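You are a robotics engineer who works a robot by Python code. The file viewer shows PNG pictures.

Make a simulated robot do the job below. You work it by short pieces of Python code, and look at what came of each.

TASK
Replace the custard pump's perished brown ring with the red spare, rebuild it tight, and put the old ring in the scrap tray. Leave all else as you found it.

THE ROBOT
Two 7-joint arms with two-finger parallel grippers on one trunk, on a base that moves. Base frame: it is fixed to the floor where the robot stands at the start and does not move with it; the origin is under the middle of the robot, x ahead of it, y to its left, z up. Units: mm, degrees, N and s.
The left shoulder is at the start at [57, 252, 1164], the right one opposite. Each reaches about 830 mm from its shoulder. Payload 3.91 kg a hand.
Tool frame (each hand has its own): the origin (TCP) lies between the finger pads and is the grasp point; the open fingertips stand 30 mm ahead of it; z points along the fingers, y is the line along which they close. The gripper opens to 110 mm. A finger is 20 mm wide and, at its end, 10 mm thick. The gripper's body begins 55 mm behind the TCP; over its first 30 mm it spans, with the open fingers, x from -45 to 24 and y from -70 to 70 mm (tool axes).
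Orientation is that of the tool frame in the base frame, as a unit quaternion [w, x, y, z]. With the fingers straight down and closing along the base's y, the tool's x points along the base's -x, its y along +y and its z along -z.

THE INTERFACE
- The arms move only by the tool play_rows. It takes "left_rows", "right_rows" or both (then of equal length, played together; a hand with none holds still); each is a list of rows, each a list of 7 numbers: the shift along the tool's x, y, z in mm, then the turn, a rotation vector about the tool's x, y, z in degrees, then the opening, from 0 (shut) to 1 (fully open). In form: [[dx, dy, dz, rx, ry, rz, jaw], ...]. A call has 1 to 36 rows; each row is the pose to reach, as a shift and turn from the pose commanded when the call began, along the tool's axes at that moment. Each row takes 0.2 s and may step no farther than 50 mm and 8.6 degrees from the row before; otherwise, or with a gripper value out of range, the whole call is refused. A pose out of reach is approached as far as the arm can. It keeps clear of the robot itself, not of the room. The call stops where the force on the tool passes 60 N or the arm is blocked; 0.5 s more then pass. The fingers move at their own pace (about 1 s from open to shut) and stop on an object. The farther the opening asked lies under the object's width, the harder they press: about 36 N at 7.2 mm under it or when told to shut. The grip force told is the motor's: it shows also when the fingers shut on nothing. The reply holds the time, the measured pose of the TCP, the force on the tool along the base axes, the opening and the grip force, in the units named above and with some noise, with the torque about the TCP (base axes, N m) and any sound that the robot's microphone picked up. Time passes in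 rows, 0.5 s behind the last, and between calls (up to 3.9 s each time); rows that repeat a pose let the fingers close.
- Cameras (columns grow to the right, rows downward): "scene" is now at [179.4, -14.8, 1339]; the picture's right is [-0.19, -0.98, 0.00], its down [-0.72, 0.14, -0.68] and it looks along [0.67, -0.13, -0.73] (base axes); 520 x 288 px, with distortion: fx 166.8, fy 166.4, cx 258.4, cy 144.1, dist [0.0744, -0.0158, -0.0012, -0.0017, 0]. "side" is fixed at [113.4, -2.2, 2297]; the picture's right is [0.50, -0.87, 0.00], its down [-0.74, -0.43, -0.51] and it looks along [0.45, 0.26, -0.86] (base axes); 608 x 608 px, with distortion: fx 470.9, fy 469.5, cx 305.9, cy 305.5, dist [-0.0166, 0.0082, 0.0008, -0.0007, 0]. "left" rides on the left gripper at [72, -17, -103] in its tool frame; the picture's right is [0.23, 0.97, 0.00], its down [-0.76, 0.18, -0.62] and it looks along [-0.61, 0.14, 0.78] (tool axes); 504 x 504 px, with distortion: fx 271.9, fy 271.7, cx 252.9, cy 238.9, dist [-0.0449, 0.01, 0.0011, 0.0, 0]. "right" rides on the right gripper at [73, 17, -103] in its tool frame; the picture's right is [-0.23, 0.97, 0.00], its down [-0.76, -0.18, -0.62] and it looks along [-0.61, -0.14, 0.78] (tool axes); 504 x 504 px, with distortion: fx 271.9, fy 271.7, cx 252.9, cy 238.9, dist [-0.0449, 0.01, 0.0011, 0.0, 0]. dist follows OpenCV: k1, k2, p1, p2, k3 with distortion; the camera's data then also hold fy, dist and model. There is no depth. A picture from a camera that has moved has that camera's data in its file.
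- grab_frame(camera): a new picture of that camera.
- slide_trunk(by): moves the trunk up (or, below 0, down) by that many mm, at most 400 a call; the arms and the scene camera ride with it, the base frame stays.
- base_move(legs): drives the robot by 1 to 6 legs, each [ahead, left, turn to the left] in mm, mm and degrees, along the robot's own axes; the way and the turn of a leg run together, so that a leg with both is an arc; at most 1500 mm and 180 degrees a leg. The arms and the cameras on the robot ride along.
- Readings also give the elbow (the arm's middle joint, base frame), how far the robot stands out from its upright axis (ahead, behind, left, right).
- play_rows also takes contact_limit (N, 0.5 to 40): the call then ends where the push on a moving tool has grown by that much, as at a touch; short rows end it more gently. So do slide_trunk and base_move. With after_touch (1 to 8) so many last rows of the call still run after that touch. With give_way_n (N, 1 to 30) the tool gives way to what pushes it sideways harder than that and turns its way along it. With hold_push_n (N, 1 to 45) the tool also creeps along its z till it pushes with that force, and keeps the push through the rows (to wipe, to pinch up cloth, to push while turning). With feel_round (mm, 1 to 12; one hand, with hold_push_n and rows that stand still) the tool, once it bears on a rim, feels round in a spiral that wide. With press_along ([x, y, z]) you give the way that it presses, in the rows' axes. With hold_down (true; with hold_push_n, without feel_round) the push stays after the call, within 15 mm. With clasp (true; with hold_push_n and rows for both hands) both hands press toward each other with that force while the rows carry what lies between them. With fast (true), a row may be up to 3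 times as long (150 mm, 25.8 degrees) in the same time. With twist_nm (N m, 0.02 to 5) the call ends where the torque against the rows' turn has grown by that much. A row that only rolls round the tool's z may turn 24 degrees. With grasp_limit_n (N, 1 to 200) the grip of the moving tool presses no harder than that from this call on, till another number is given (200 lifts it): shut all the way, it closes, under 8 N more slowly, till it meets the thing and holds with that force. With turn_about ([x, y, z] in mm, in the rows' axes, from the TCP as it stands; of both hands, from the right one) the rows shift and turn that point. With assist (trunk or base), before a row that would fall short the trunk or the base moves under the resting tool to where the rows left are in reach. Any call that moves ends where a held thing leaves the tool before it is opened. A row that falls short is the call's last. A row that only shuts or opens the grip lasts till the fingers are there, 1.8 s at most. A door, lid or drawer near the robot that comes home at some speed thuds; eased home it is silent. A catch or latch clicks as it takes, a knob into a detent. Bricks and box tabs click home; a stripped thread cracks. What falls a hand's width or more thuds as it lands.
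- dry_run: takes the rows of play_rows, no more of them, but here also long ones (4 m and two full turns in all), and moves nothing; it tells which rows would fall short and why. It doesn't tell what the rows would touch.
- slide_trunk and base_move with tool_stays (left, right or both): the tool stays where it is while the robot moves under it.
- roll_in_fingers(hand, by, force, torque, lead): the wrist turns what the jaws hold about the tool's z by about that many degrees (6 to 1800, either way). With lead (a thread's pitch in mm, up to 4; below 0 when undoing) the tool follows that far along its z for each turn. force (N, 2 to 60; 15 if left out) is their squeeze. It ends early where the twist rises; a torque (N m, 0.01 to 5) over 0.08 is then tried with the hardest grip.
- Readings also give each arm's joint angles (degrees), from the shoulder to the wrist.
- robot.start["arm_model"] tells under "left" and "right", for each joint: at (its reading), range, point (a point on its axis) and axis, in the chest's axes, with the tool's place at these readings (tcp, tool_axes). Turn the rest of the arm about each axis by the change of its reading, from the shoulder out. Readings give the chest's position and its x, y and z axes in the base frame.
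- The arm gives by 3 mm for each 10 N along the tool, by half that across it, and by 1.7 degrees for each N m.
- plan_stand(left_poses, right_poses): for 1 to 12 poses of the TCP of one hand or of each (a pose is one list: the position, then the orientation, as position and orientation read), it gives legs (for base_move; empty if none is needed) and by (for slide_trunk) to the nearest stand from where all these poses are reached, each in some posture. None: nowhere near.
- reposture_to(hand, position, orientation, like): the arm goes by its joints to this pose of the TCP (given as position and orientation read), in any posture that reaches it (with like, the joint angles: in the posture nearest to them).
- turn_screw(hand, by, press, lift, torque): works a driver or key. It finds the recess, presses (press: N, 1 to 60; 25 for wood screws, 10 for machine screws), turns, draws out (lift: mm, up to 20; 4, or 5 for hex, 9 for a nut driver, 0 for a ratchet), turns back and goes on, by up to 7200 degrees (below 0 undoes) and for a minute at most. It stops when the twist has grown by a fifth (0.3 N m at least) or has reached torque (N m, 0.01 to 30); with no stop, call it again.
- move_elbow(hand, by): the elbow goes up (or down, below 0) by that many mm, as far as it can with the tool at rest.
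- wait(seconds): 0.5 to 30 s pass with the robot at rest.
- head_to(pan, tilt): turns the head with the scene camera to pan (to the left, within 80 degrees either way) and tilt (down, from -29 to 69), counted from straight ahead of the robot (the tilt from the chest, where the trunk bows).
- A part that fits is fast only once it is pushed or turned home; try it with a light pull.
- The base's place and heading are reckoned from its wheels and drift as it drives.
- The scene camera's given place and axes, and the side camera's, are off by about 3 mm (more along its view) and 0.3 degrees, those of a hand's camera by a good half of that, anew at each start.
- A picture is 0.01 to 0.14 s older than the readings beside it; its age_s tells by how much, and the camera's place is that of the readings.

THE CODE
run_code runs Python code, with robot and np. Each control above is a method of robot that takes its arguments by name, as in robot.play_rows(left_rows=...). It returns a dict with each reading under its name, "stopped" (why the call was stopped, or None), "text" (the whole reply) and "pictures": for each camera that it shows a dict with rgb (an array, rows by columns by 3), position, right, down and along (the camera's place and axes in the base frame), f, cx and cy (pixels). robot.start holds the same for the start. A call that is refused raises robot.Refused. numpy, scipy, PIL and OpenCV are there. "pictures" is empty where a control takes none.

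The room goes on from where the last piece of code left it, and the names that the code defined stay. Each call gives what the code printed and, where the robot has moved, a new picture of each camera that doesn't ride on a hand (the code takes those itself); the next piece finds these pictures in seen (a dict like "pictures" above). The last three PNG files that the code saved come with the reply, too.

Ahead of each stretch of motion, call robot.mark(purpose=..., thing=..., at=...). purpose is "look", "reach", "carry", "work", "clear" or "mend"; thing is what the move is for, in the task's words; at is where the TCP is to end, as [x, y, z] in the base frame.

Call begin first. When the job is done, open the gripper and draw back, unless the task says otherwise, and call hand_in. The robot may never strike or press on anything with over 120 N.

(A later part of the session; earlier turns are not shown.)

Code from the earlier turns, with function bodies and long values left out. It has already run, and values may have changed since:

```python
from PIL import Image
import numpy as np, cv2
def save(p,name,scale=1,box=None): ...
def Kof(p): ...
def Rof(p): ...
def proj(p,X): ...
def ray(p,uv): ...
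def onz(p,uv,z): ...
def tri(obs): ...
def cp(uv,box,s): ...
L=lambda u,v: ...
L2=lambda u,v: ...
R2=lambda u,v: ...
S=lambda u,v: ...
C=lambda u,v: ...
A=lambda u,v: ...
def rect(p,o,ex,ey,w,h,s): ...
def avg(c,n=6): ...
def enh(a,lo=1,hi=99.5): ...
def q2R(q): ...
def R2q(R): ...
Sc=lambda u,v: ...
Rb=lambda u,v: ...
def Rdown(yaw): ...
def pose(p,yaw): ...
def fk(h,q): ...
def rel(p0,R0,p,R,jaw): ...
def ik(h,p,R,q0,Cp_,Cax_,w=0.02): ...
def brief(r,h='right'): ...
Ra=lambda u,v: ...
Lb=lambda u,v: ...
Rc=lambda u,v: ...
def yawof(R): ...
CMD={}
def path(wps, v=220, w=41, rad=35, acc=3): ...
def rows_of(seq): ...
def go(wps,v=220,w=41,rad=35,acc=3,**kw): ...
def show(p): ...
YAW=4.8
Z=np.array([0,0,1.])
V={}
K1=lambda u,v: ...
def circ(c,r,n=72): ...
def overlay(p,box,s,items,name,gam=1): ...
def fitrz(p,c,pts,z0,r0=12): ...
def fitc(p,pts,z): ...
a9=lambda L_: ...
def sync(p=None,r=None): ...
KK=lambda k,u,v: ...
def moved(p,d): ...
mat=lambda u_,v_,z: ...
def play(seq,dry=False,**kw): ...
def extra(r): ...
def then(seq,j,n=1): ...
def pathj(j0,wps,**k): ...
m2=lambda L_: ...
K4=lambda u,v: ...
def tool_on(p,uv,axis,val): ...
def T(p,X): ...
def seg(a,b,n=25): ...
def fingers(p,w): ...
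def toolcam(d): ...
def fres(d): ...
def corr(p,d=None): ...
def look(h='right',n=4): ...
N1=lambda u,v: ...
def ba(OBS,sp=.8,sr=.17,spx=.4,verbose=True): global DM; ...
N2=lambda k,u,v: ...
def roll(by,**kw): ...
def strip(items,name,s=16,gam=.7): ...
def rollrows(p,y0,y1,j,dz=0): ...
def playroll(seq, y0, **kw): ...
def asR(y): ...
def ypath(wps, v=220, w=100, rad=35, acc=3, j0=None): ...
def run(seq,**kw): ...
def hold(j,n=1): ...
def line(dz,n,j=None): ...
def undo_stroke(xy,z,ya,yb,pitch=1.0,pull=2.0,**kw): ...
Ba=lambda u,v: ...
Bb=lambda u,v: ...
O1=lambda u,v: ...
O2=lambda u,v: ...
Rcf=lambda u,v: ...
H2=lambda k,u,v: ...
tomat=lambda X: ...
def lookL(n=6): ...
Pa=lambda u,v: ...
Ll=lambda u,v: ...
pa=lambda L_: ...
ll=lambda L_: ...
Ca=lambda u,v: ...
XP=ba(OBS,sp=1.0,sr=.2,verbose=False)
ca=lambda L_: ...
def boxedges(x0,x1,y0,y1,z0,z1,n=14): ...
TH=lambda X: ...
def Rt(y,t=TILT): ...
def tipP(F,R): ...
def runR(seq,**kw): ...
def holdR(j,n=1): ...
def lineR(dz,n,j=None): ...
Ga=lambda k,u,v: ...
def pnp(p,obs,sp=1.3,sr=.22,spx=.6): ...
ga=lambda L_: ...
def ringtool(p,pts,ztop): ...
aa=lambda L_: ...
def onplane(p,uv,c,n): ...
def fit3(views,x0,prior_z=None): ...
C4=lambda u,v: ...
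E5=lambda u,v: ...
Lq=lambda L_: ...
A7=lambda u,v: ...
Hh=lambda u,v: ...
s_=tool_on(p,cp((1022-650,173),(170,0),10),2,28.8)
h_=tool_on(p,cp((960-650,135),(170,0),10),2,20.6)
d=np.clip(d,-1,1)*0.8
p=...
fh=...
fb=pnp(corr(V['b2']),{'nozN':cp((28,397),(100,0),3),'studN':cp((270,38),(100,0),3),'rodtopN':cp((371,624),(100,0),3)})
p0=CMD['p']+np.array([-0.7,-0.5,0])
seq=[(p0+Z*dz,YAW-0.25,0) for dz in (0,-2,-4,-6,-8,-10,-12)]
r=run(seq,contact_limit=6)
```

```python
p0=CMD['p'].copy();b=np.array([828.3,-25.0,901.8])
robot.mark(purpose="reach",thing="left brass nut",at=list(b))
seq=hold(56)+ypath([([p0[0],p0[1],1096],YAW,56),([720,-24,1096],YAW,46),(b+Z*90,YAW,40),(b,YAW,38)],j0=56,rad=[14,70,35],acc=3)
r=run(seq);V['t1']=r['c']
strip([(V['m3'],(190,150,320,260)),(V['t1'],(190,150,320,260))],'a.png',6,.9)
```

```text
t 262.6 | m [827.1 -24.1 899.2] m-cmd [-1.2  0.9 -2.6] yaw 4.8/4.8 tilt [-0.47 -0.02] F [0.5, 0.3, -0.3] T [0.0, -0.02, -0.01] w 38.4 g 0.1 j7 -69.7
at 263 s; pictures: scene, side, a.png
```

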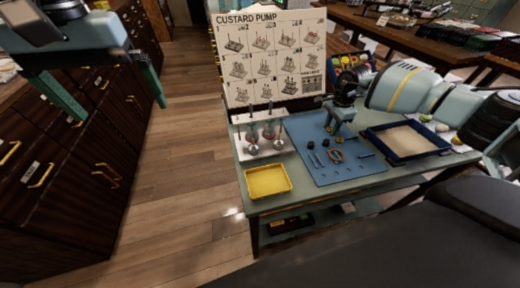

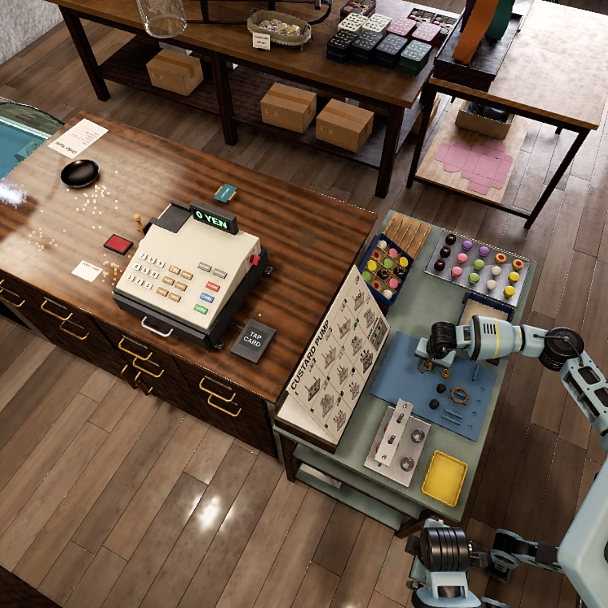

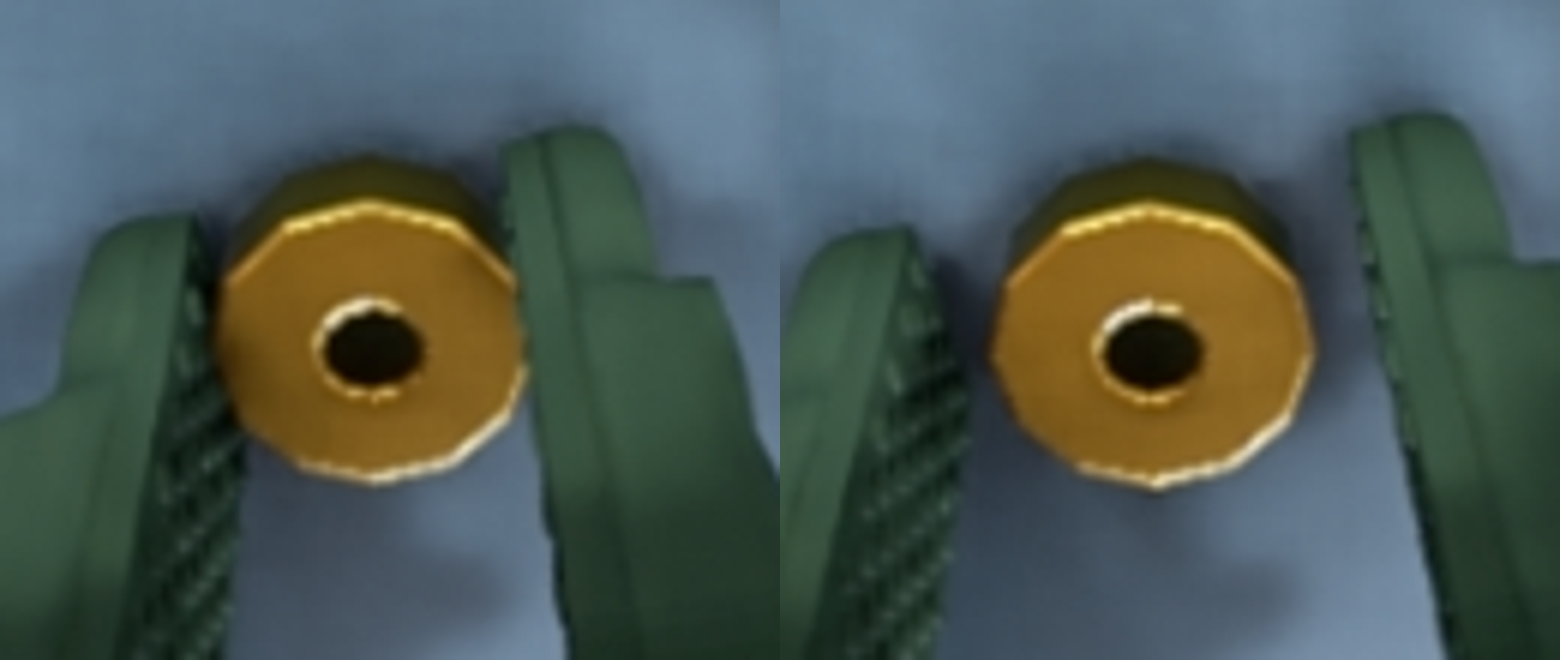

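```python
import inspect
print(CMD)
print(XP)
print(list(V.keys()))
p=look(); save(p['rgb'],'cur.png') if False else None
```

```text
{'p': array([828.3, -25. , 901.8]), 'R': array([[-0.99649286, -0.08367784,  0.        ],
       [-0.08367784,  0.99649286,  0.        ],
       [ 0.        ,  0.        , -1.        ]]), 'j': 38.0, 'y': 4.8}
{'nutN': array([ 462.8937536 ,  -29.7178213 , 1002.70736939]), 'nutF': array([ 621.3419997 ,  -16.11524842, 1002.78793685]), 'plNR': array([448.54284987, -52.0736099 , 986.68461979]), 'plFR': array([638.56582666, -36.21862341, 988.50820443]), 'plNL': array([445.92344873,  -9.87064316, 989.55125475]), 'nozN': array([503.46280152, -95.89303437, 957.93047324]), 'nozF': array([592.34203855, -88.44167352, 957.95182705]), 'bFR': array([ 648.45093776, -109.54928947,  889.46078527]), 'bNR': array([ 452.55132608, -126.69244044,  889.16783653]), 'holeF': array([574.54959947, -19.82310071, 988.36960792]), 'holeN': array([509.37629738, -25.54403603, 987.34664801]), 'knobF': array([ 574.45314047,  -20.53407557, 1058.42392598]), 'rodtopN': array([ 509.28101725,  -25.34617472, 1044.12722423]), 'plFL': array([634.98347798,   6.55381053, 988.47438937]), 'rodtopF': array([ 575.14076935,  -19.24412651, 1045.21406919]), 'bFL': array([637.19718181,  25.32755835, 889.07803805]), 'studN': array([ 462.91818111,  -29.68659692, 1004.12610776]), 'studF': array([ 621.35444047,  -15.92190307, 1003.69707684]), 'bNL': array([441.40664656,   9.6539723 , 881.78422453]), 'footN': array([462.4266449 , -29.78112975, 891.54645179]), 'capN': array([508.61621271, -25.24968248, 983.0793251 ])}
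['k1', 'k1L', 'k2', 'k3', 'm1', 'k4', 'k5', 'k6', 'k7', 'n1', 'P1', 'n2', 'n3', 'n4', 'n5', 'n6', 'n7', 'n8', 'm2', 'o1', 'o2', 'o3', 'm3', 'b1', 'b2', 'b3', 'm4', 'p1', 'L_nobridge', 'p2', 'p3', 'Lp3', 'Lp4', 'm5', 'm6', 'c1', 'Lc1', 'c2', 'c3', 'Lc3', 'm7', 'Lring', 'g1', 'g2', 'g3', 'g4', 'Lg4', 'm8', 'Lboss', 's1', 's2', 'Ls2', 's3', 'Ls3', 's4', 'Ls4', 'd1', 'Ls5', 'd2', 'd3', 'Ld3', 'd4', 'Ld4', 'e1', 'Le1', 'e2', 'e3', 'Le3', 'e4', 'Le4', 'e5', 'Le5', 'h1', 'Lh1', 'h2', 'h3', 'Lh3', 'h4', 'Lh4', 'h5', 'Lh5', 'h6', 'Lh6', 't1']
at 263 s; pictures: none, as the robot has not moved
```

```python
p=look(); V['t2']=p
strip([(V['m3'],(152,120,372,340)),(p,(152,120,372,340))],'a.png',s=4)
L=lookL()
Image.fromarray(L['rgb'].astype('uint8')).resize((1008,1008),Image.BICUBIC).save('b.png')
strip([(V['o1'],(152,120,372,340)),(V['n8'],(152,120,372,340))],'c.png',s=4)
print(p['tp'], yawof(p['tR']))
for k in ['o1','o2','o3','m3','n3','n8','m2']: print(k,V[k]['tp'].round(1),round(yawof(V[k]['tR']),1))
seq=ypath([((828.3,-25,1010),4.8,0),((790,-25,1100),20,0),((480,-29,1100),110,0),((463.2,-29.2,1080),118,0),((463.2,-29.2,1046),118,0)],j0=0)
run(seq,dry=True)
```

```text
[826.89648817 -23.99202067 899.60176355] 4.8400315097146684
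o1 [ 460.9  -32.6 1020.8] 179.4
o2 [ 463.3  -30.2 1023.7] 122.4
o3 [ 462.5  -30.  1027.9] 122.2
m3 [827.4 -23.7 900.3] 5.2
n3 [ 624.3  -15.2 1021.1] 8.8
n8 [ 619.5  -15.8 1044.5] 114.3
m2 [835.  -83.9 901.1] 5.4
19 every row is in reach
at 263 s; pictures: scene, side, a.png, b.png, c.png
```

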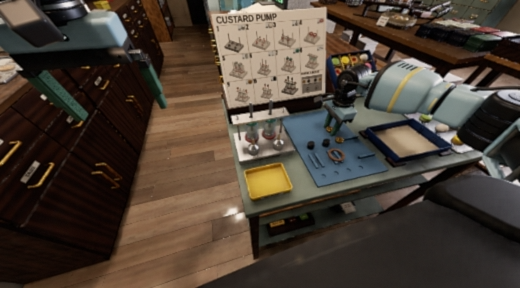

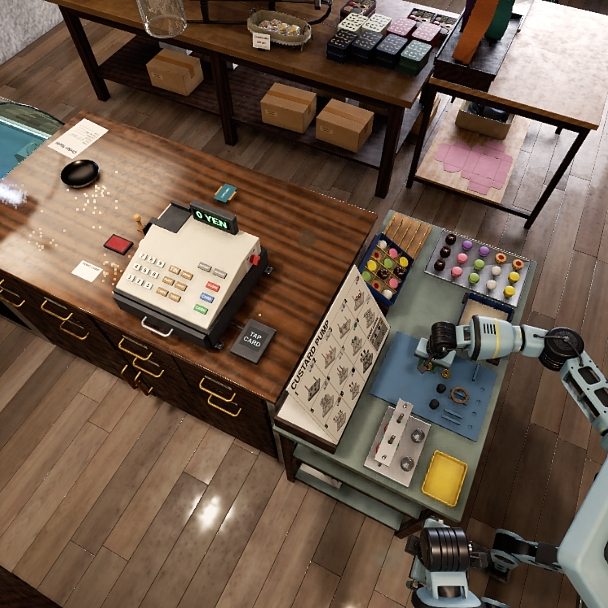

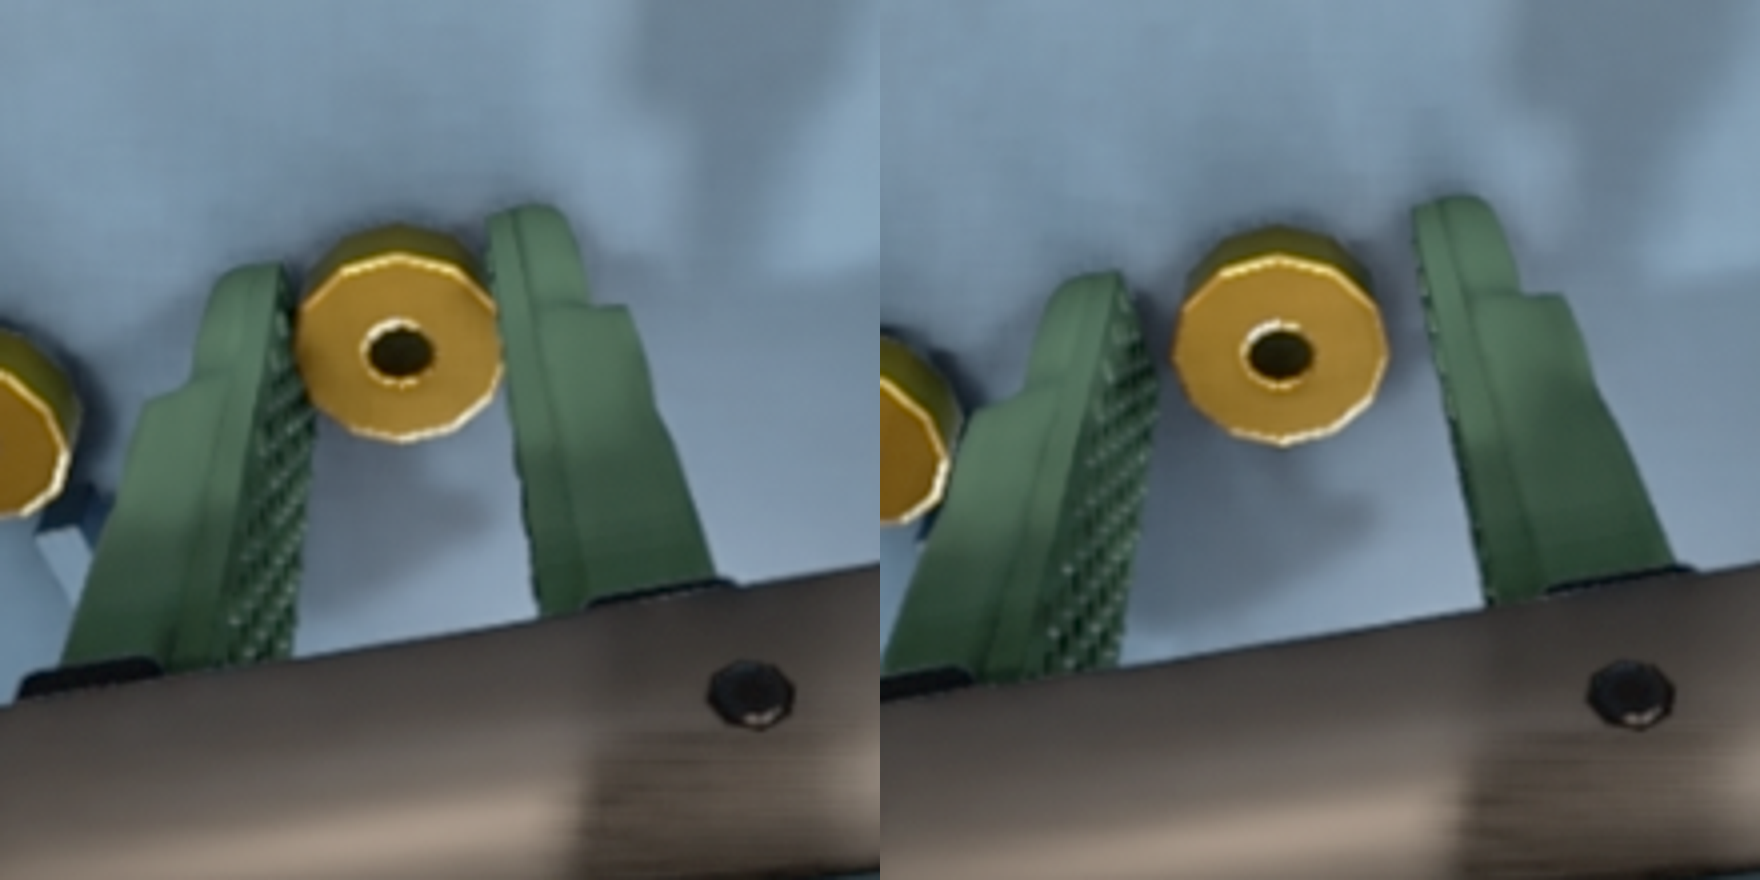

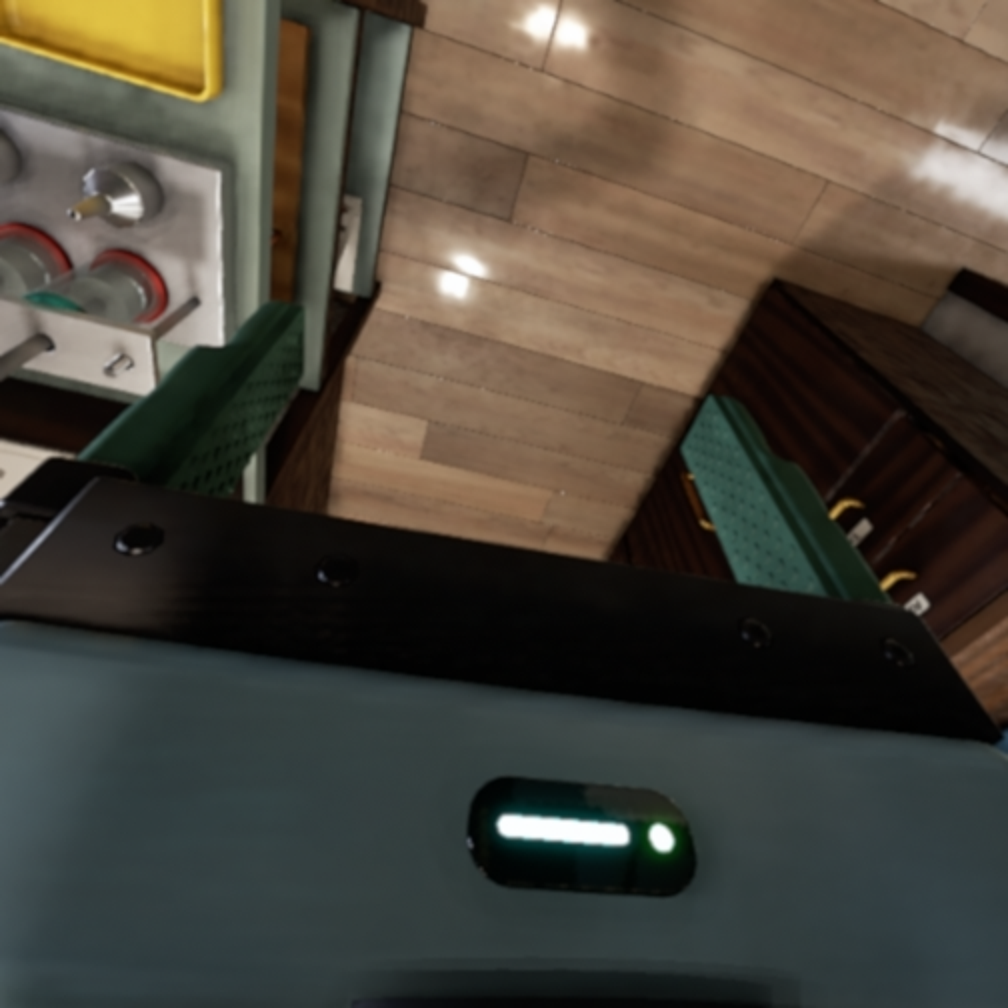

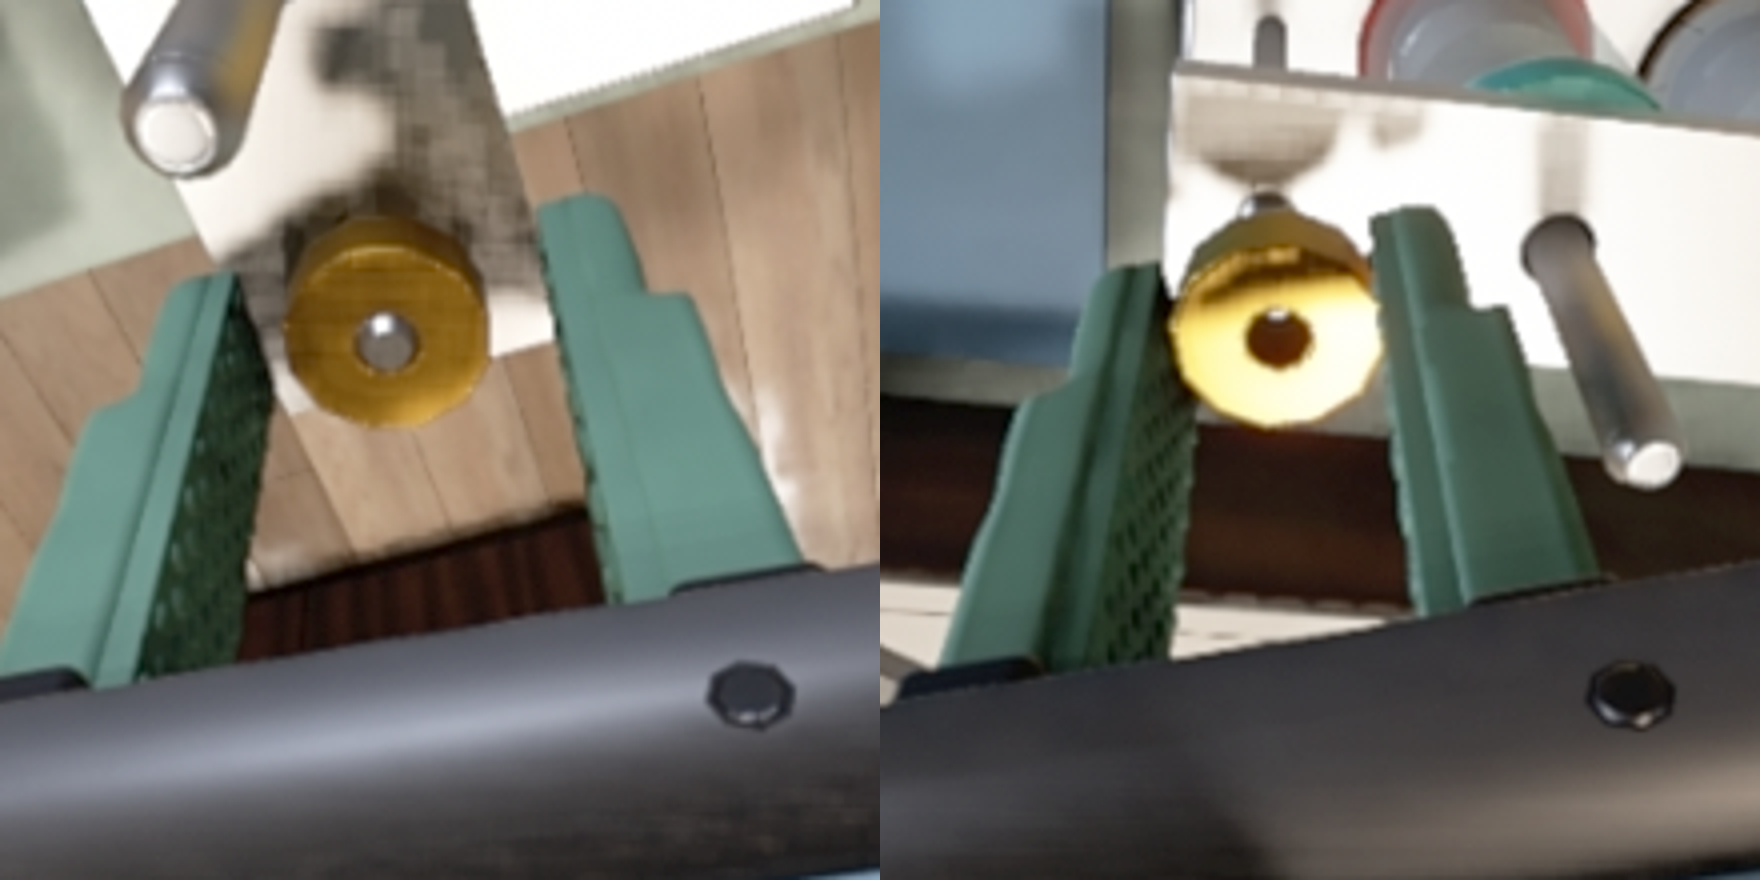

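```python
r=run(hold(0))
V['t3']=r['c']
assert 24<r['right_grip_width']<29
robot.mark(purpose='carry',thing='left brass nut',at=[463.2,-29.2,1027])
seq=ypath([((826,-25,1000),12,0),((740,-25,1100),40,0),((463.2,-29.2,1100),112,0),((463.2,-29.2,1044),120,0)],rad=[60,60,35],w=42,j0=0)
P_=np.array([s[0] for s in seq]); print(np.c_[P_,[s[1] for s in seq]].round(0))
r=run(seq)
p=look();V['t4']=p
L=lookL();V['Lt4']=L
overlay(p,(130,60,400,330),4,[np.array([XP[k] for k in ['studN','rodtopN','rodtopF','nozN','footN','plNR','plNL','holeN','bNR']])],'a.png')
overlay(L,(0,60,150,230),7,[np.array([XP[k] for k in ['studN','rodtopN','nozN','footN','plNR','plNL','holeN','bNR']]),np.array([p['tp']+p['tR'][:,2]*z for z in (19,34)])],'b.png')
overlay(p,(0,0,504,504),2,[np.array([XP[k] for k in XP])],'c.png')
```

```text
t 263.1 | m [827.1 -24.1 899. ] m-cmd [-1.2  0.9 -2.8] yaw 4.8/4.8 tilt [-0.47 -0.02] F [0.0, 0.5, 1.4] T [0.03, 0.0, 0.0] w 26.3 g 35.7 j7 -69.7
[[ 828.  -25.  916.    6.]
 [ 827.  -25.  943.    8.]
 [ 823.  -25.  984.   12.]
 [ 806.  -25. 1022.   19.]
 [ 782.  -25. 1052.   26.]
 [ 756.  -25. 1076.   34.]
 [ 729.  -25. 1091.   42.]
 [ 700.  -26. 1099.   50.]
 [ 670.  -26. 1100.   58.]
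 [ 640.  -27. 1100.   66.]
 [ 609.  -27. 1100.   74.]
 [ 579.  -27. 1100.   82.]
 [ 548.  -28. 1100.   90.]
 [ 518.  -28. 1100.   98.]
 [ 487.  -29. 1100.  106.]
 [ 465.  -29. 1085.  114.]
 [ 463.  -29. 1058.  118.]
 [ 463.  -29. 1044.  120.]]
t 267.1 | m [ 463.7  -29.2 1042.2] m-cmd [ 0.5 -0.  -1.8] yaw 120.2/120.0 tilt [-0.15 -0.28] F [0.1, -0.2, 0.1] T [0.0, 0.01, -0.01] w 26.3 g 36.0 j7 -152.5
at 267 s; pictures: scene, side, a.png, b.png, c.png
```

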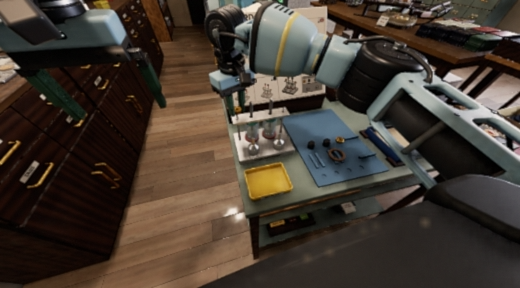

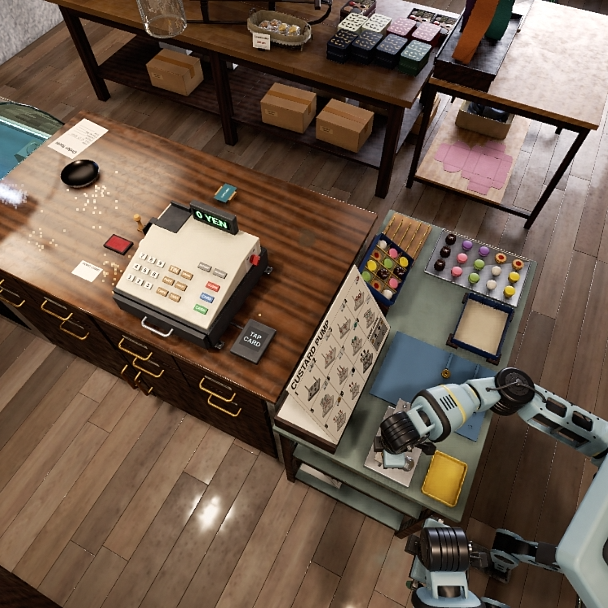

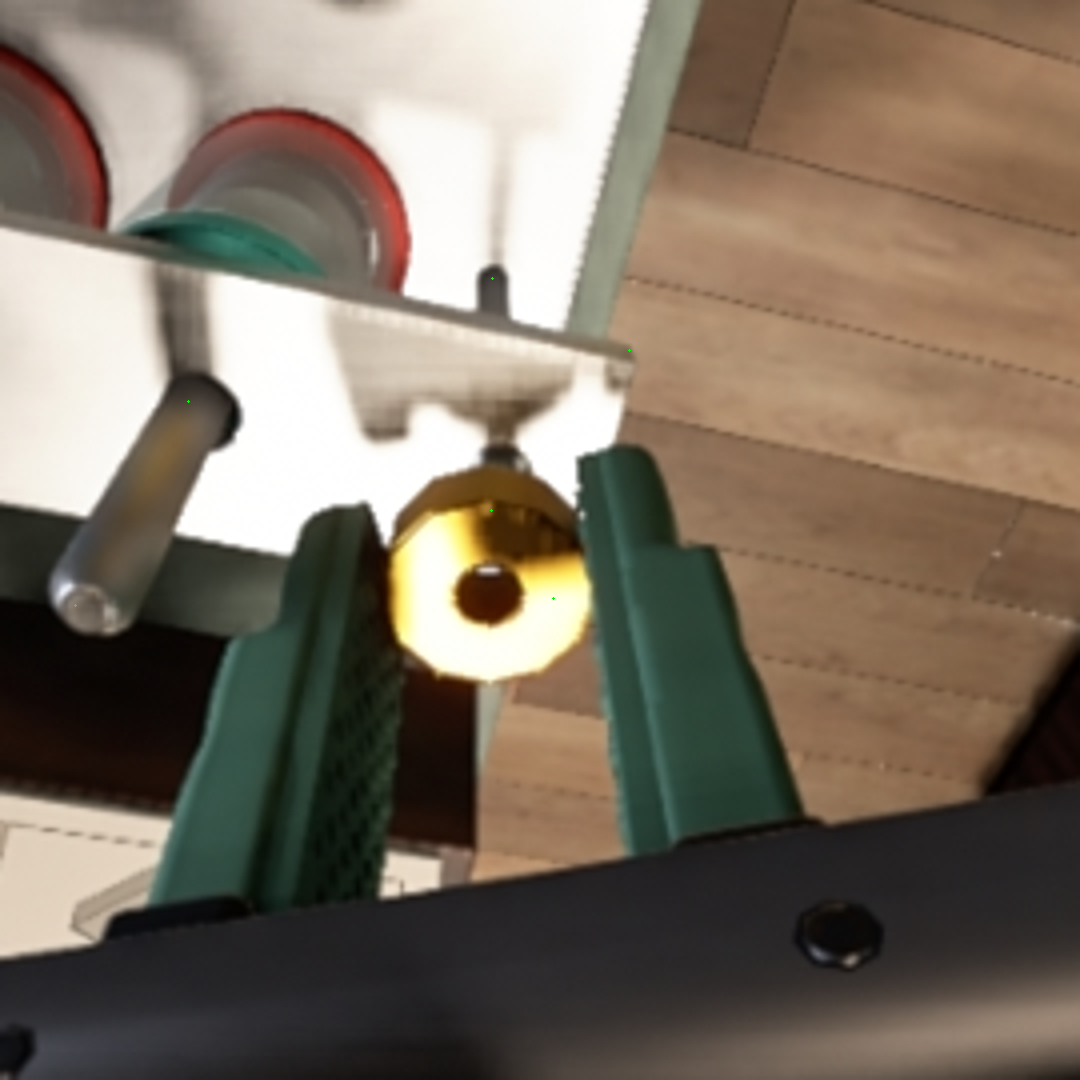

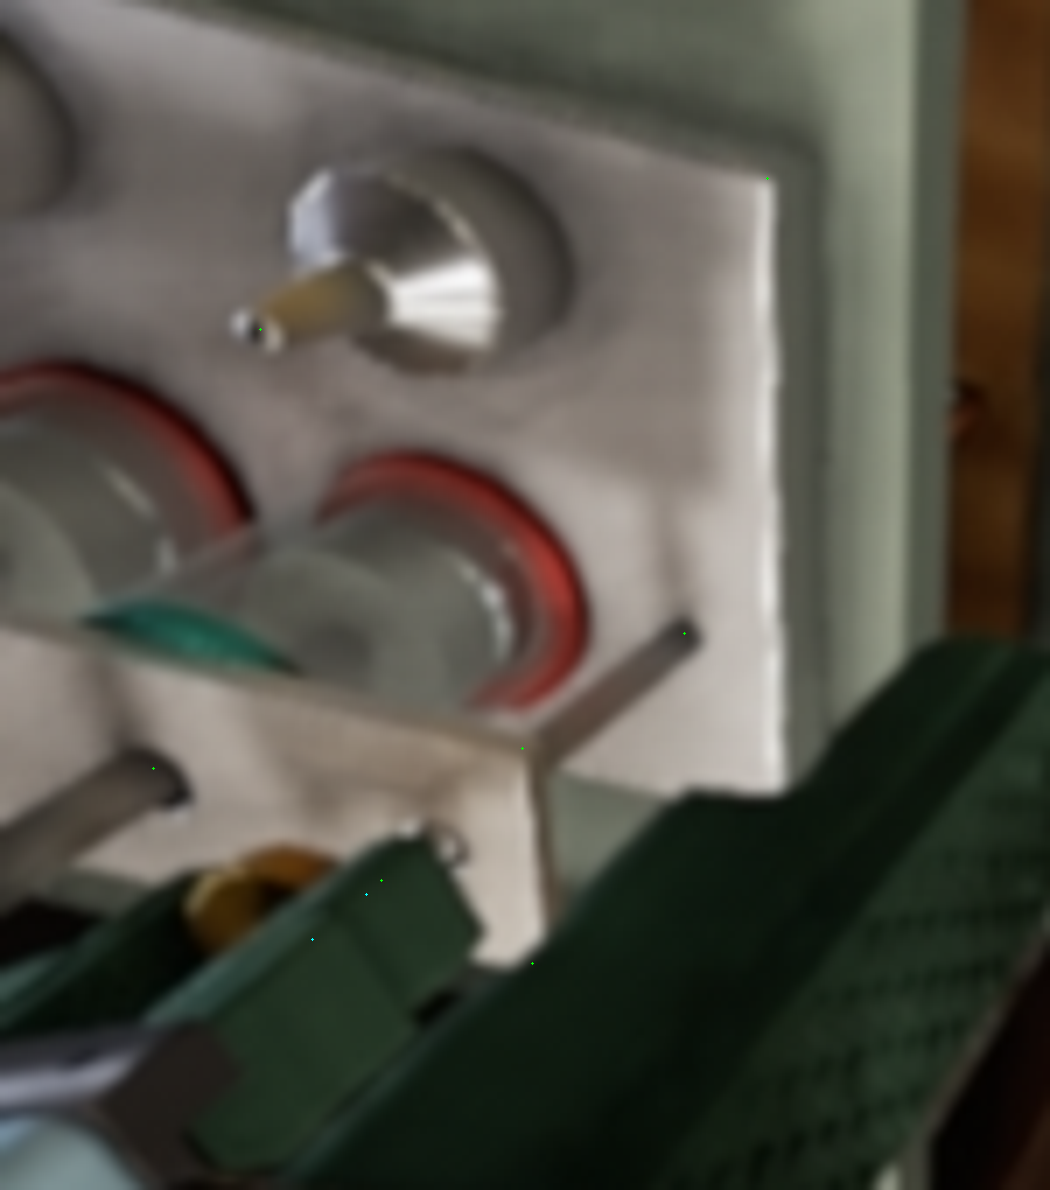

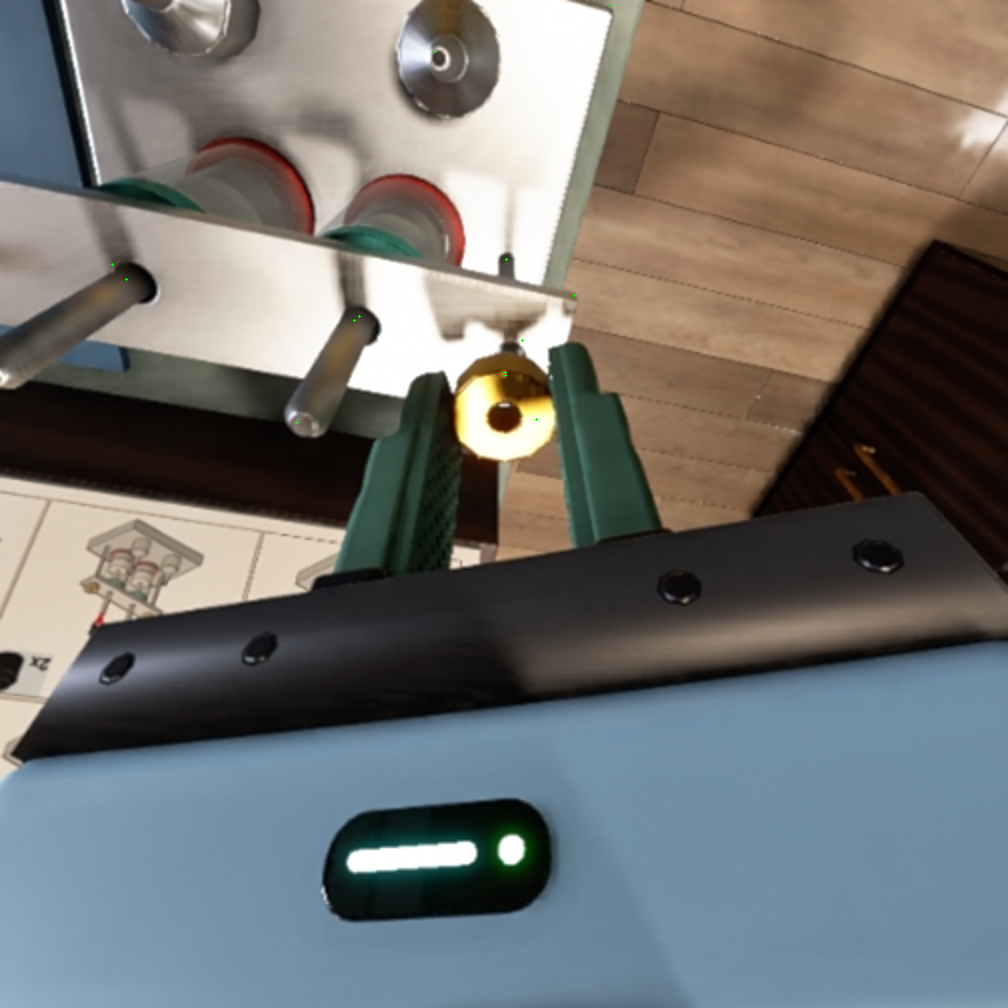

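```python
p=V['t4']
strip([(p,(200,10,240,50)),(p,(285,0,325,40)),(p,(233,115,273,155)),(p,(132,188,172,228))],'a.png',s=12,gam=1.2)
strip([(p,(220,160,290,240)),(V['n8'],(220,160,290,240))],'b.png',s=12,gam=1.3)
for k in ['nozN','bNR','footN','rodtopN','studN']: print(k,proj(p,XP[k])[0].round(1))
```

```text
nozN [217.1  25.4]
bNR [305.2   2.5]
footN [252.6 129. ]
rodtopN [148.5 210.9]
studN [252.4 187.1]
at 267 s; pictures: a.png, b.png
```

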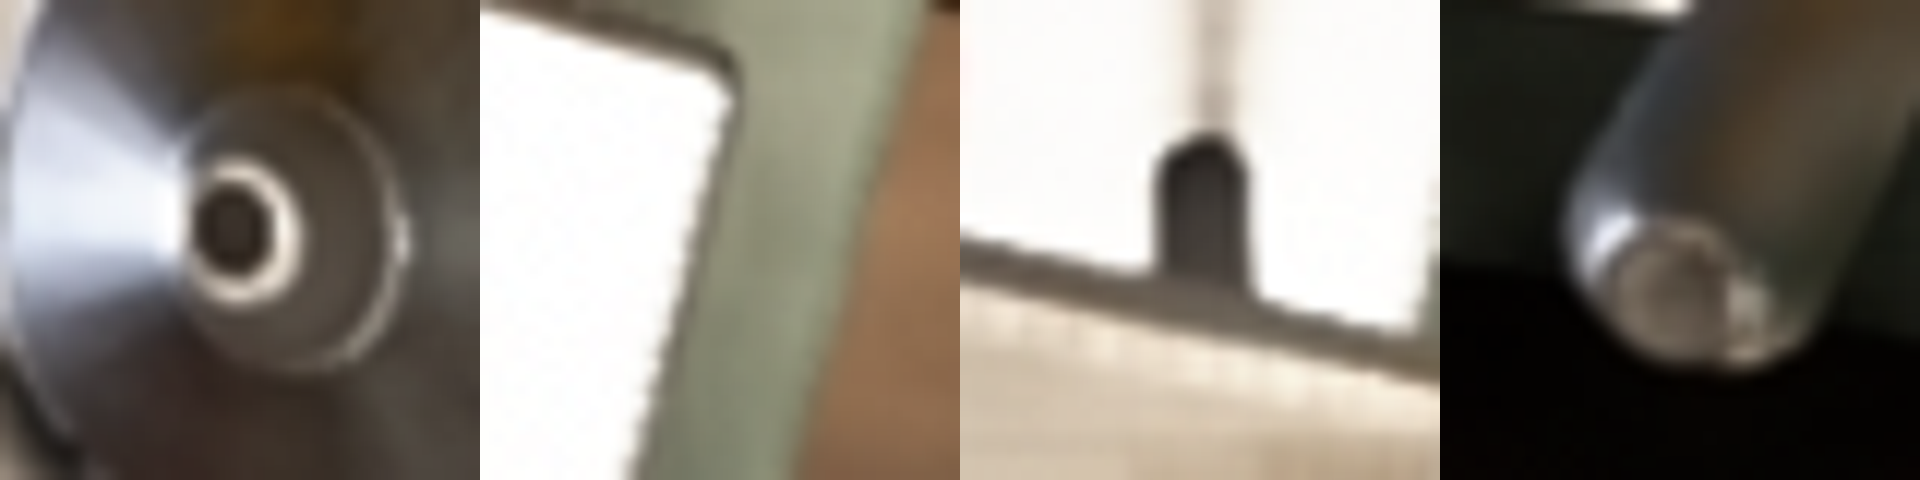

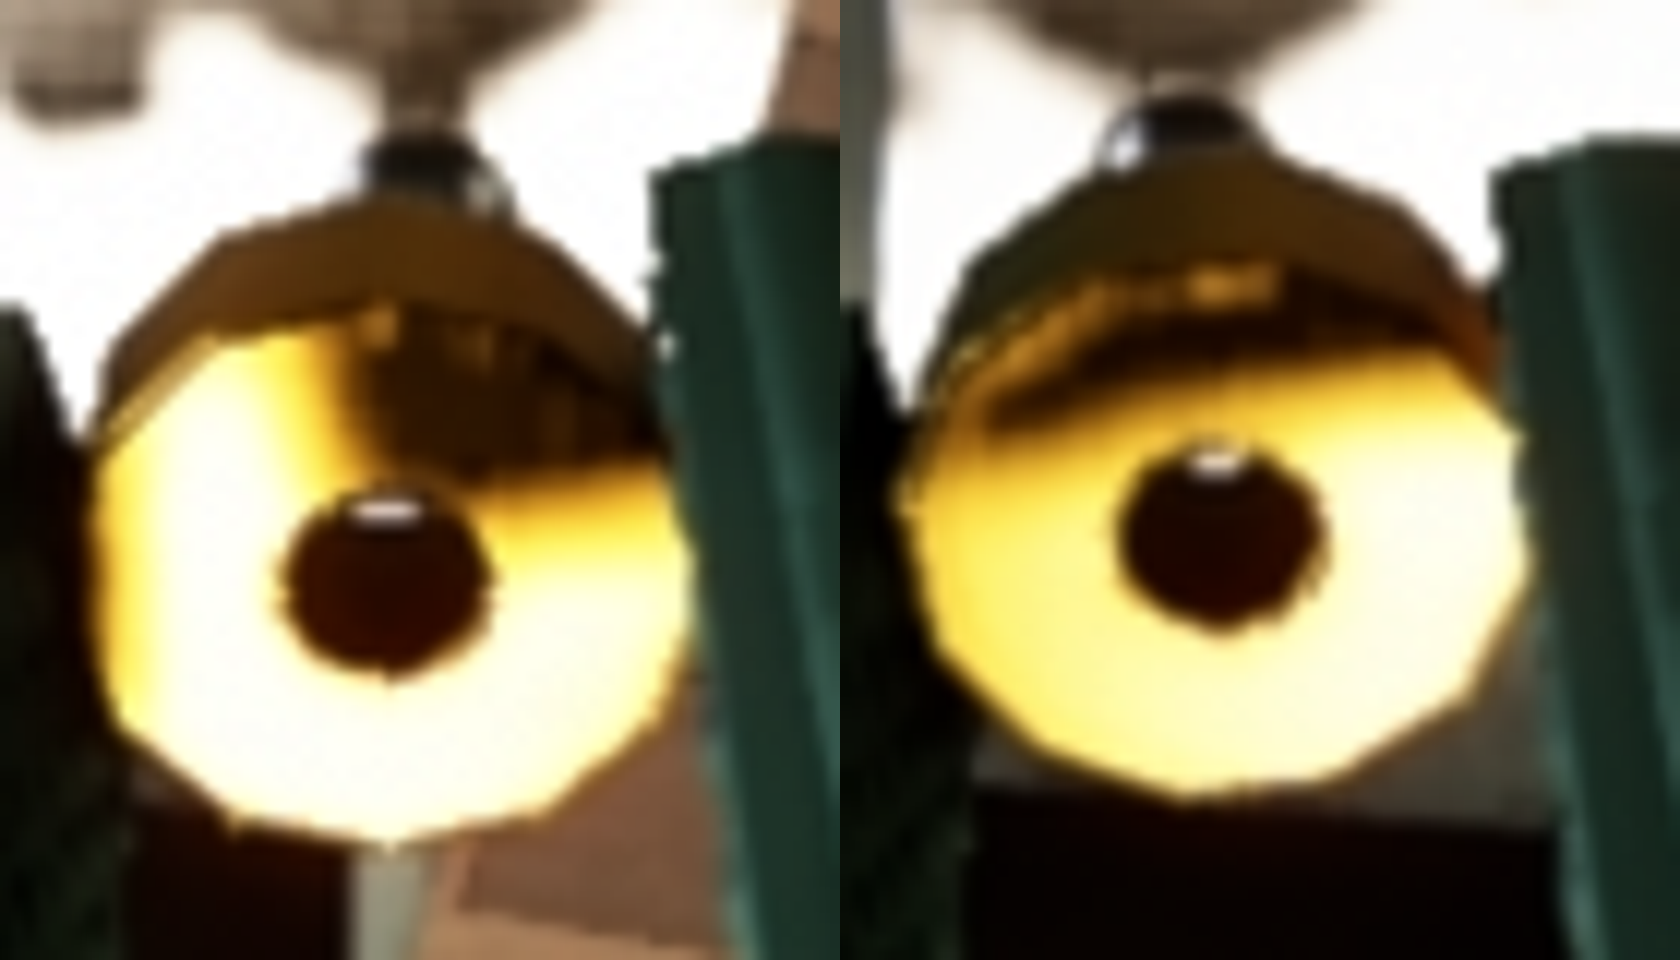

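```python
p=V['t4']
q=pnp(p,{'nozN':(218.9,28.7),'bNR':(305.2,6.0),'footN':(252.7,129.5)})
print('rod now',onz(q,(150.9,211.9),1044.1))
for z in (18,19,20): print('nut in tool',tool_on(p,(251.7,208.1),2,z).round(2))
n=tool_on(p,(251.7,208.1),2,19); nb=q['tp']+q['tR']@np.array([n[0],n[1],34]); print('nut bottom',nb.round(1),'stud',XP['studN'].round(1))
# stud through the bridge
uv=cp((418,180),(220,160),12); print('stud at plate',onz(q,uv,988).round(1), onz(p,uv,988).round(1))
p8=V['n8']; print(tool_on(p8,cp((1222-840,535),(220,160),12),2,20.5))
overlay(q,(220,150,290,240),12,[circ(XP['studN']*[1,1,0]+[0,0,988],3.2),circ(XP['studN'],3.2),np.array([q['tp']+q['tR']@np.array([n[0]+3.5*np.cos(a),n[1]+3.5*np.sin(a),34]) for a in np.linspace(0,6.28,30)]),np.array([q['tp']+q['tR']@np.array([n[0]+13.5*np.cos(a),n[1]+13.5*np.sin(a),19]) for a in np.linspace(0,6.28,60)])],'a.png',gam=1.3)
```

```text
pnp shift [ 0.84 -1.14  1.62 -0.09  0.02  0.13] res [-0.5 -0.2  0.1 -0.8  0.5  1.2] TCP [ 464.1  -30.  1043.8] minus cmd [ 0.9 -0.8 -0.2] tip [ 464.   -30.2 1013.8]
rod now [ 509.4297927   -24.96791484 1044.1       ]
nut in tool [-0.94 -0.16 18.  ]
nut in tool [-1.55 -0.31 19.  ]
nut in tool [-2.16 -0.45 20.  ]
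nut bottom [ 463.4  -28.7 1009.8] stud [ 462.9  -29.7 1004.1]
stud at plate [462.4 -30.9 988. ] [461.8 -30.3 988. ]
[-0.0848326  -0.06039777 20.5       ]
at 267 s; pictures: a.png
```

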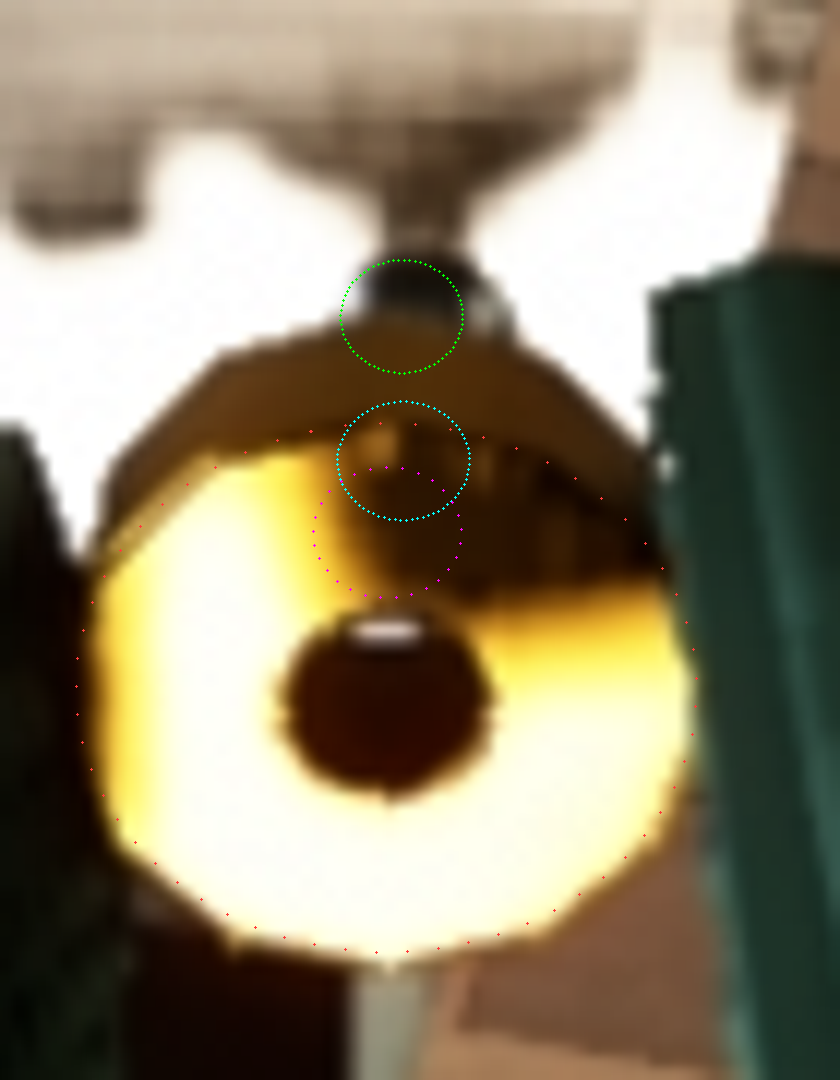

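```python
x0=np.array([462.4,-30.2,0])
seq=[(x0+Z*z,120,0) for z in (1042,1039.5,1037,1034,1031,1028,1026,1024,1022.5)]
r=run(seq,contact_limit=4)
p=look();V['t5']=p
strip([(V['t4'],(200,140,310,260)),(p,(200,140,310,260))],'a.png',s=8,gam=1.1)
```

```text
t 268.9 | m [ 462.2  -30.2 1033.7] m-cmd [-0.2 -0.   0. ] yaw 120.1/120.0 tilt [-0.14 -0.46] F [0.6, 0.4, -0.8] T [-0.01, -0.02, -0.01] w 26.3 g 36.0 j7 -152.2
   > stopped in row 6 (right hand): the force on the tool changed by as much as was asked; the commanded pose now lies on the row's line, as far along as the tool got
at 269 s; pictures: scene, side, a.png
```

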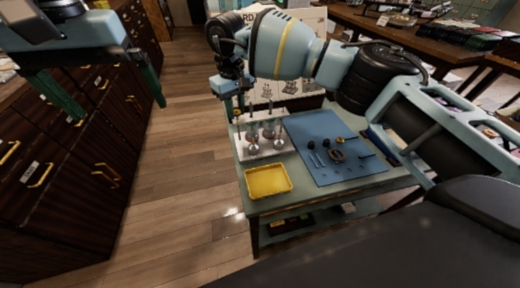

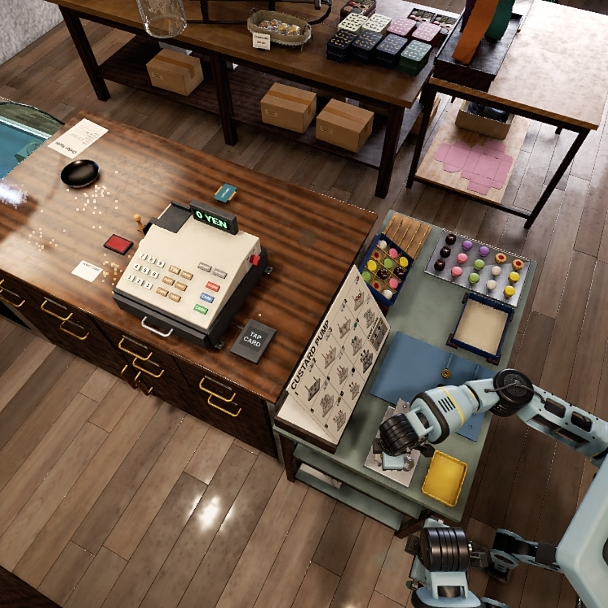

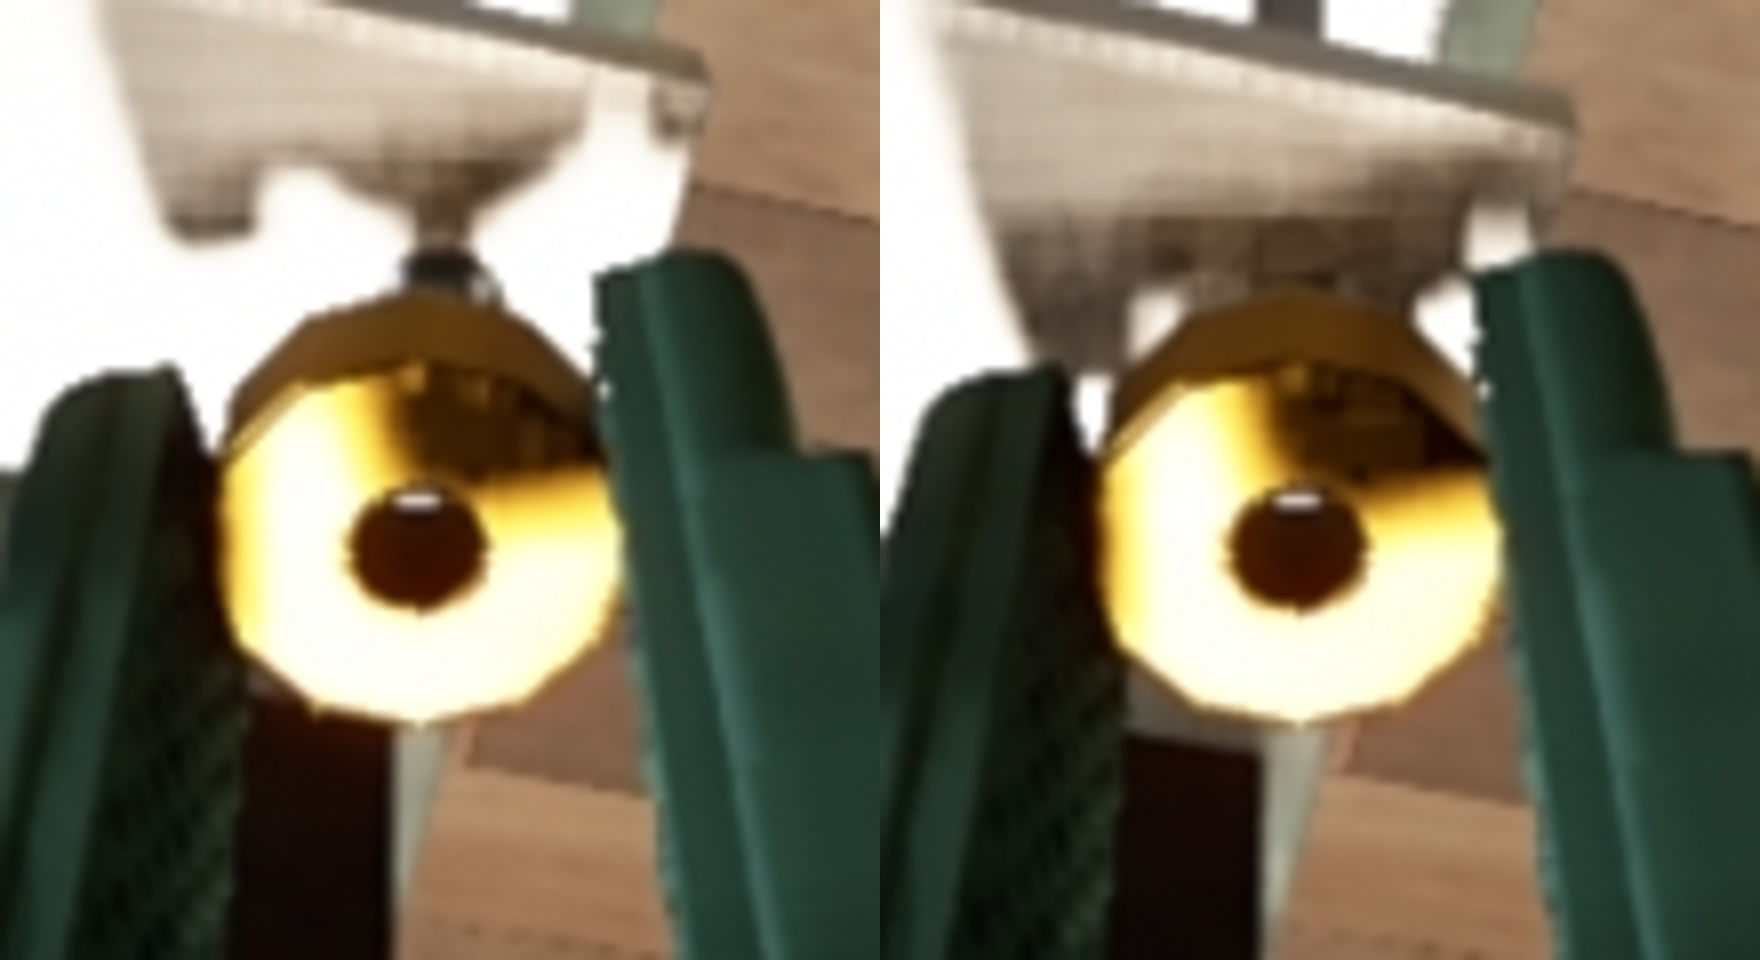

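```python
seq=[(x0+Z*z,120,0) for z in (1031.5,1029,1027,1025.5,1024,1022.5)]
r=run(seq,contact_limit=5)
p=look();V['t6']=p
strip([(V['t5'],(200,140,310,260)),(p,(200,140,310,260))],'a.png',s=8,gam=1.1)
```

```text
t 270.7 | m [ 462.6  -29.8 1023.3] m-cmd [0.2 0.4 0. ] yaw 120.1/120.0 tilt [ 0.01 -0.4 ] F [2.4, -0.9, -0.6] T [0.06, -0.1, 0.0] w 26.3 g 36.1 j7 -152.2
   > stopped in row 6 (right hand): the force on the tool changed by as much as was asked; the commanded pose now lies on the row's line, as far along as the tool got
at 271 s; pictures: scene, side, a.png
```

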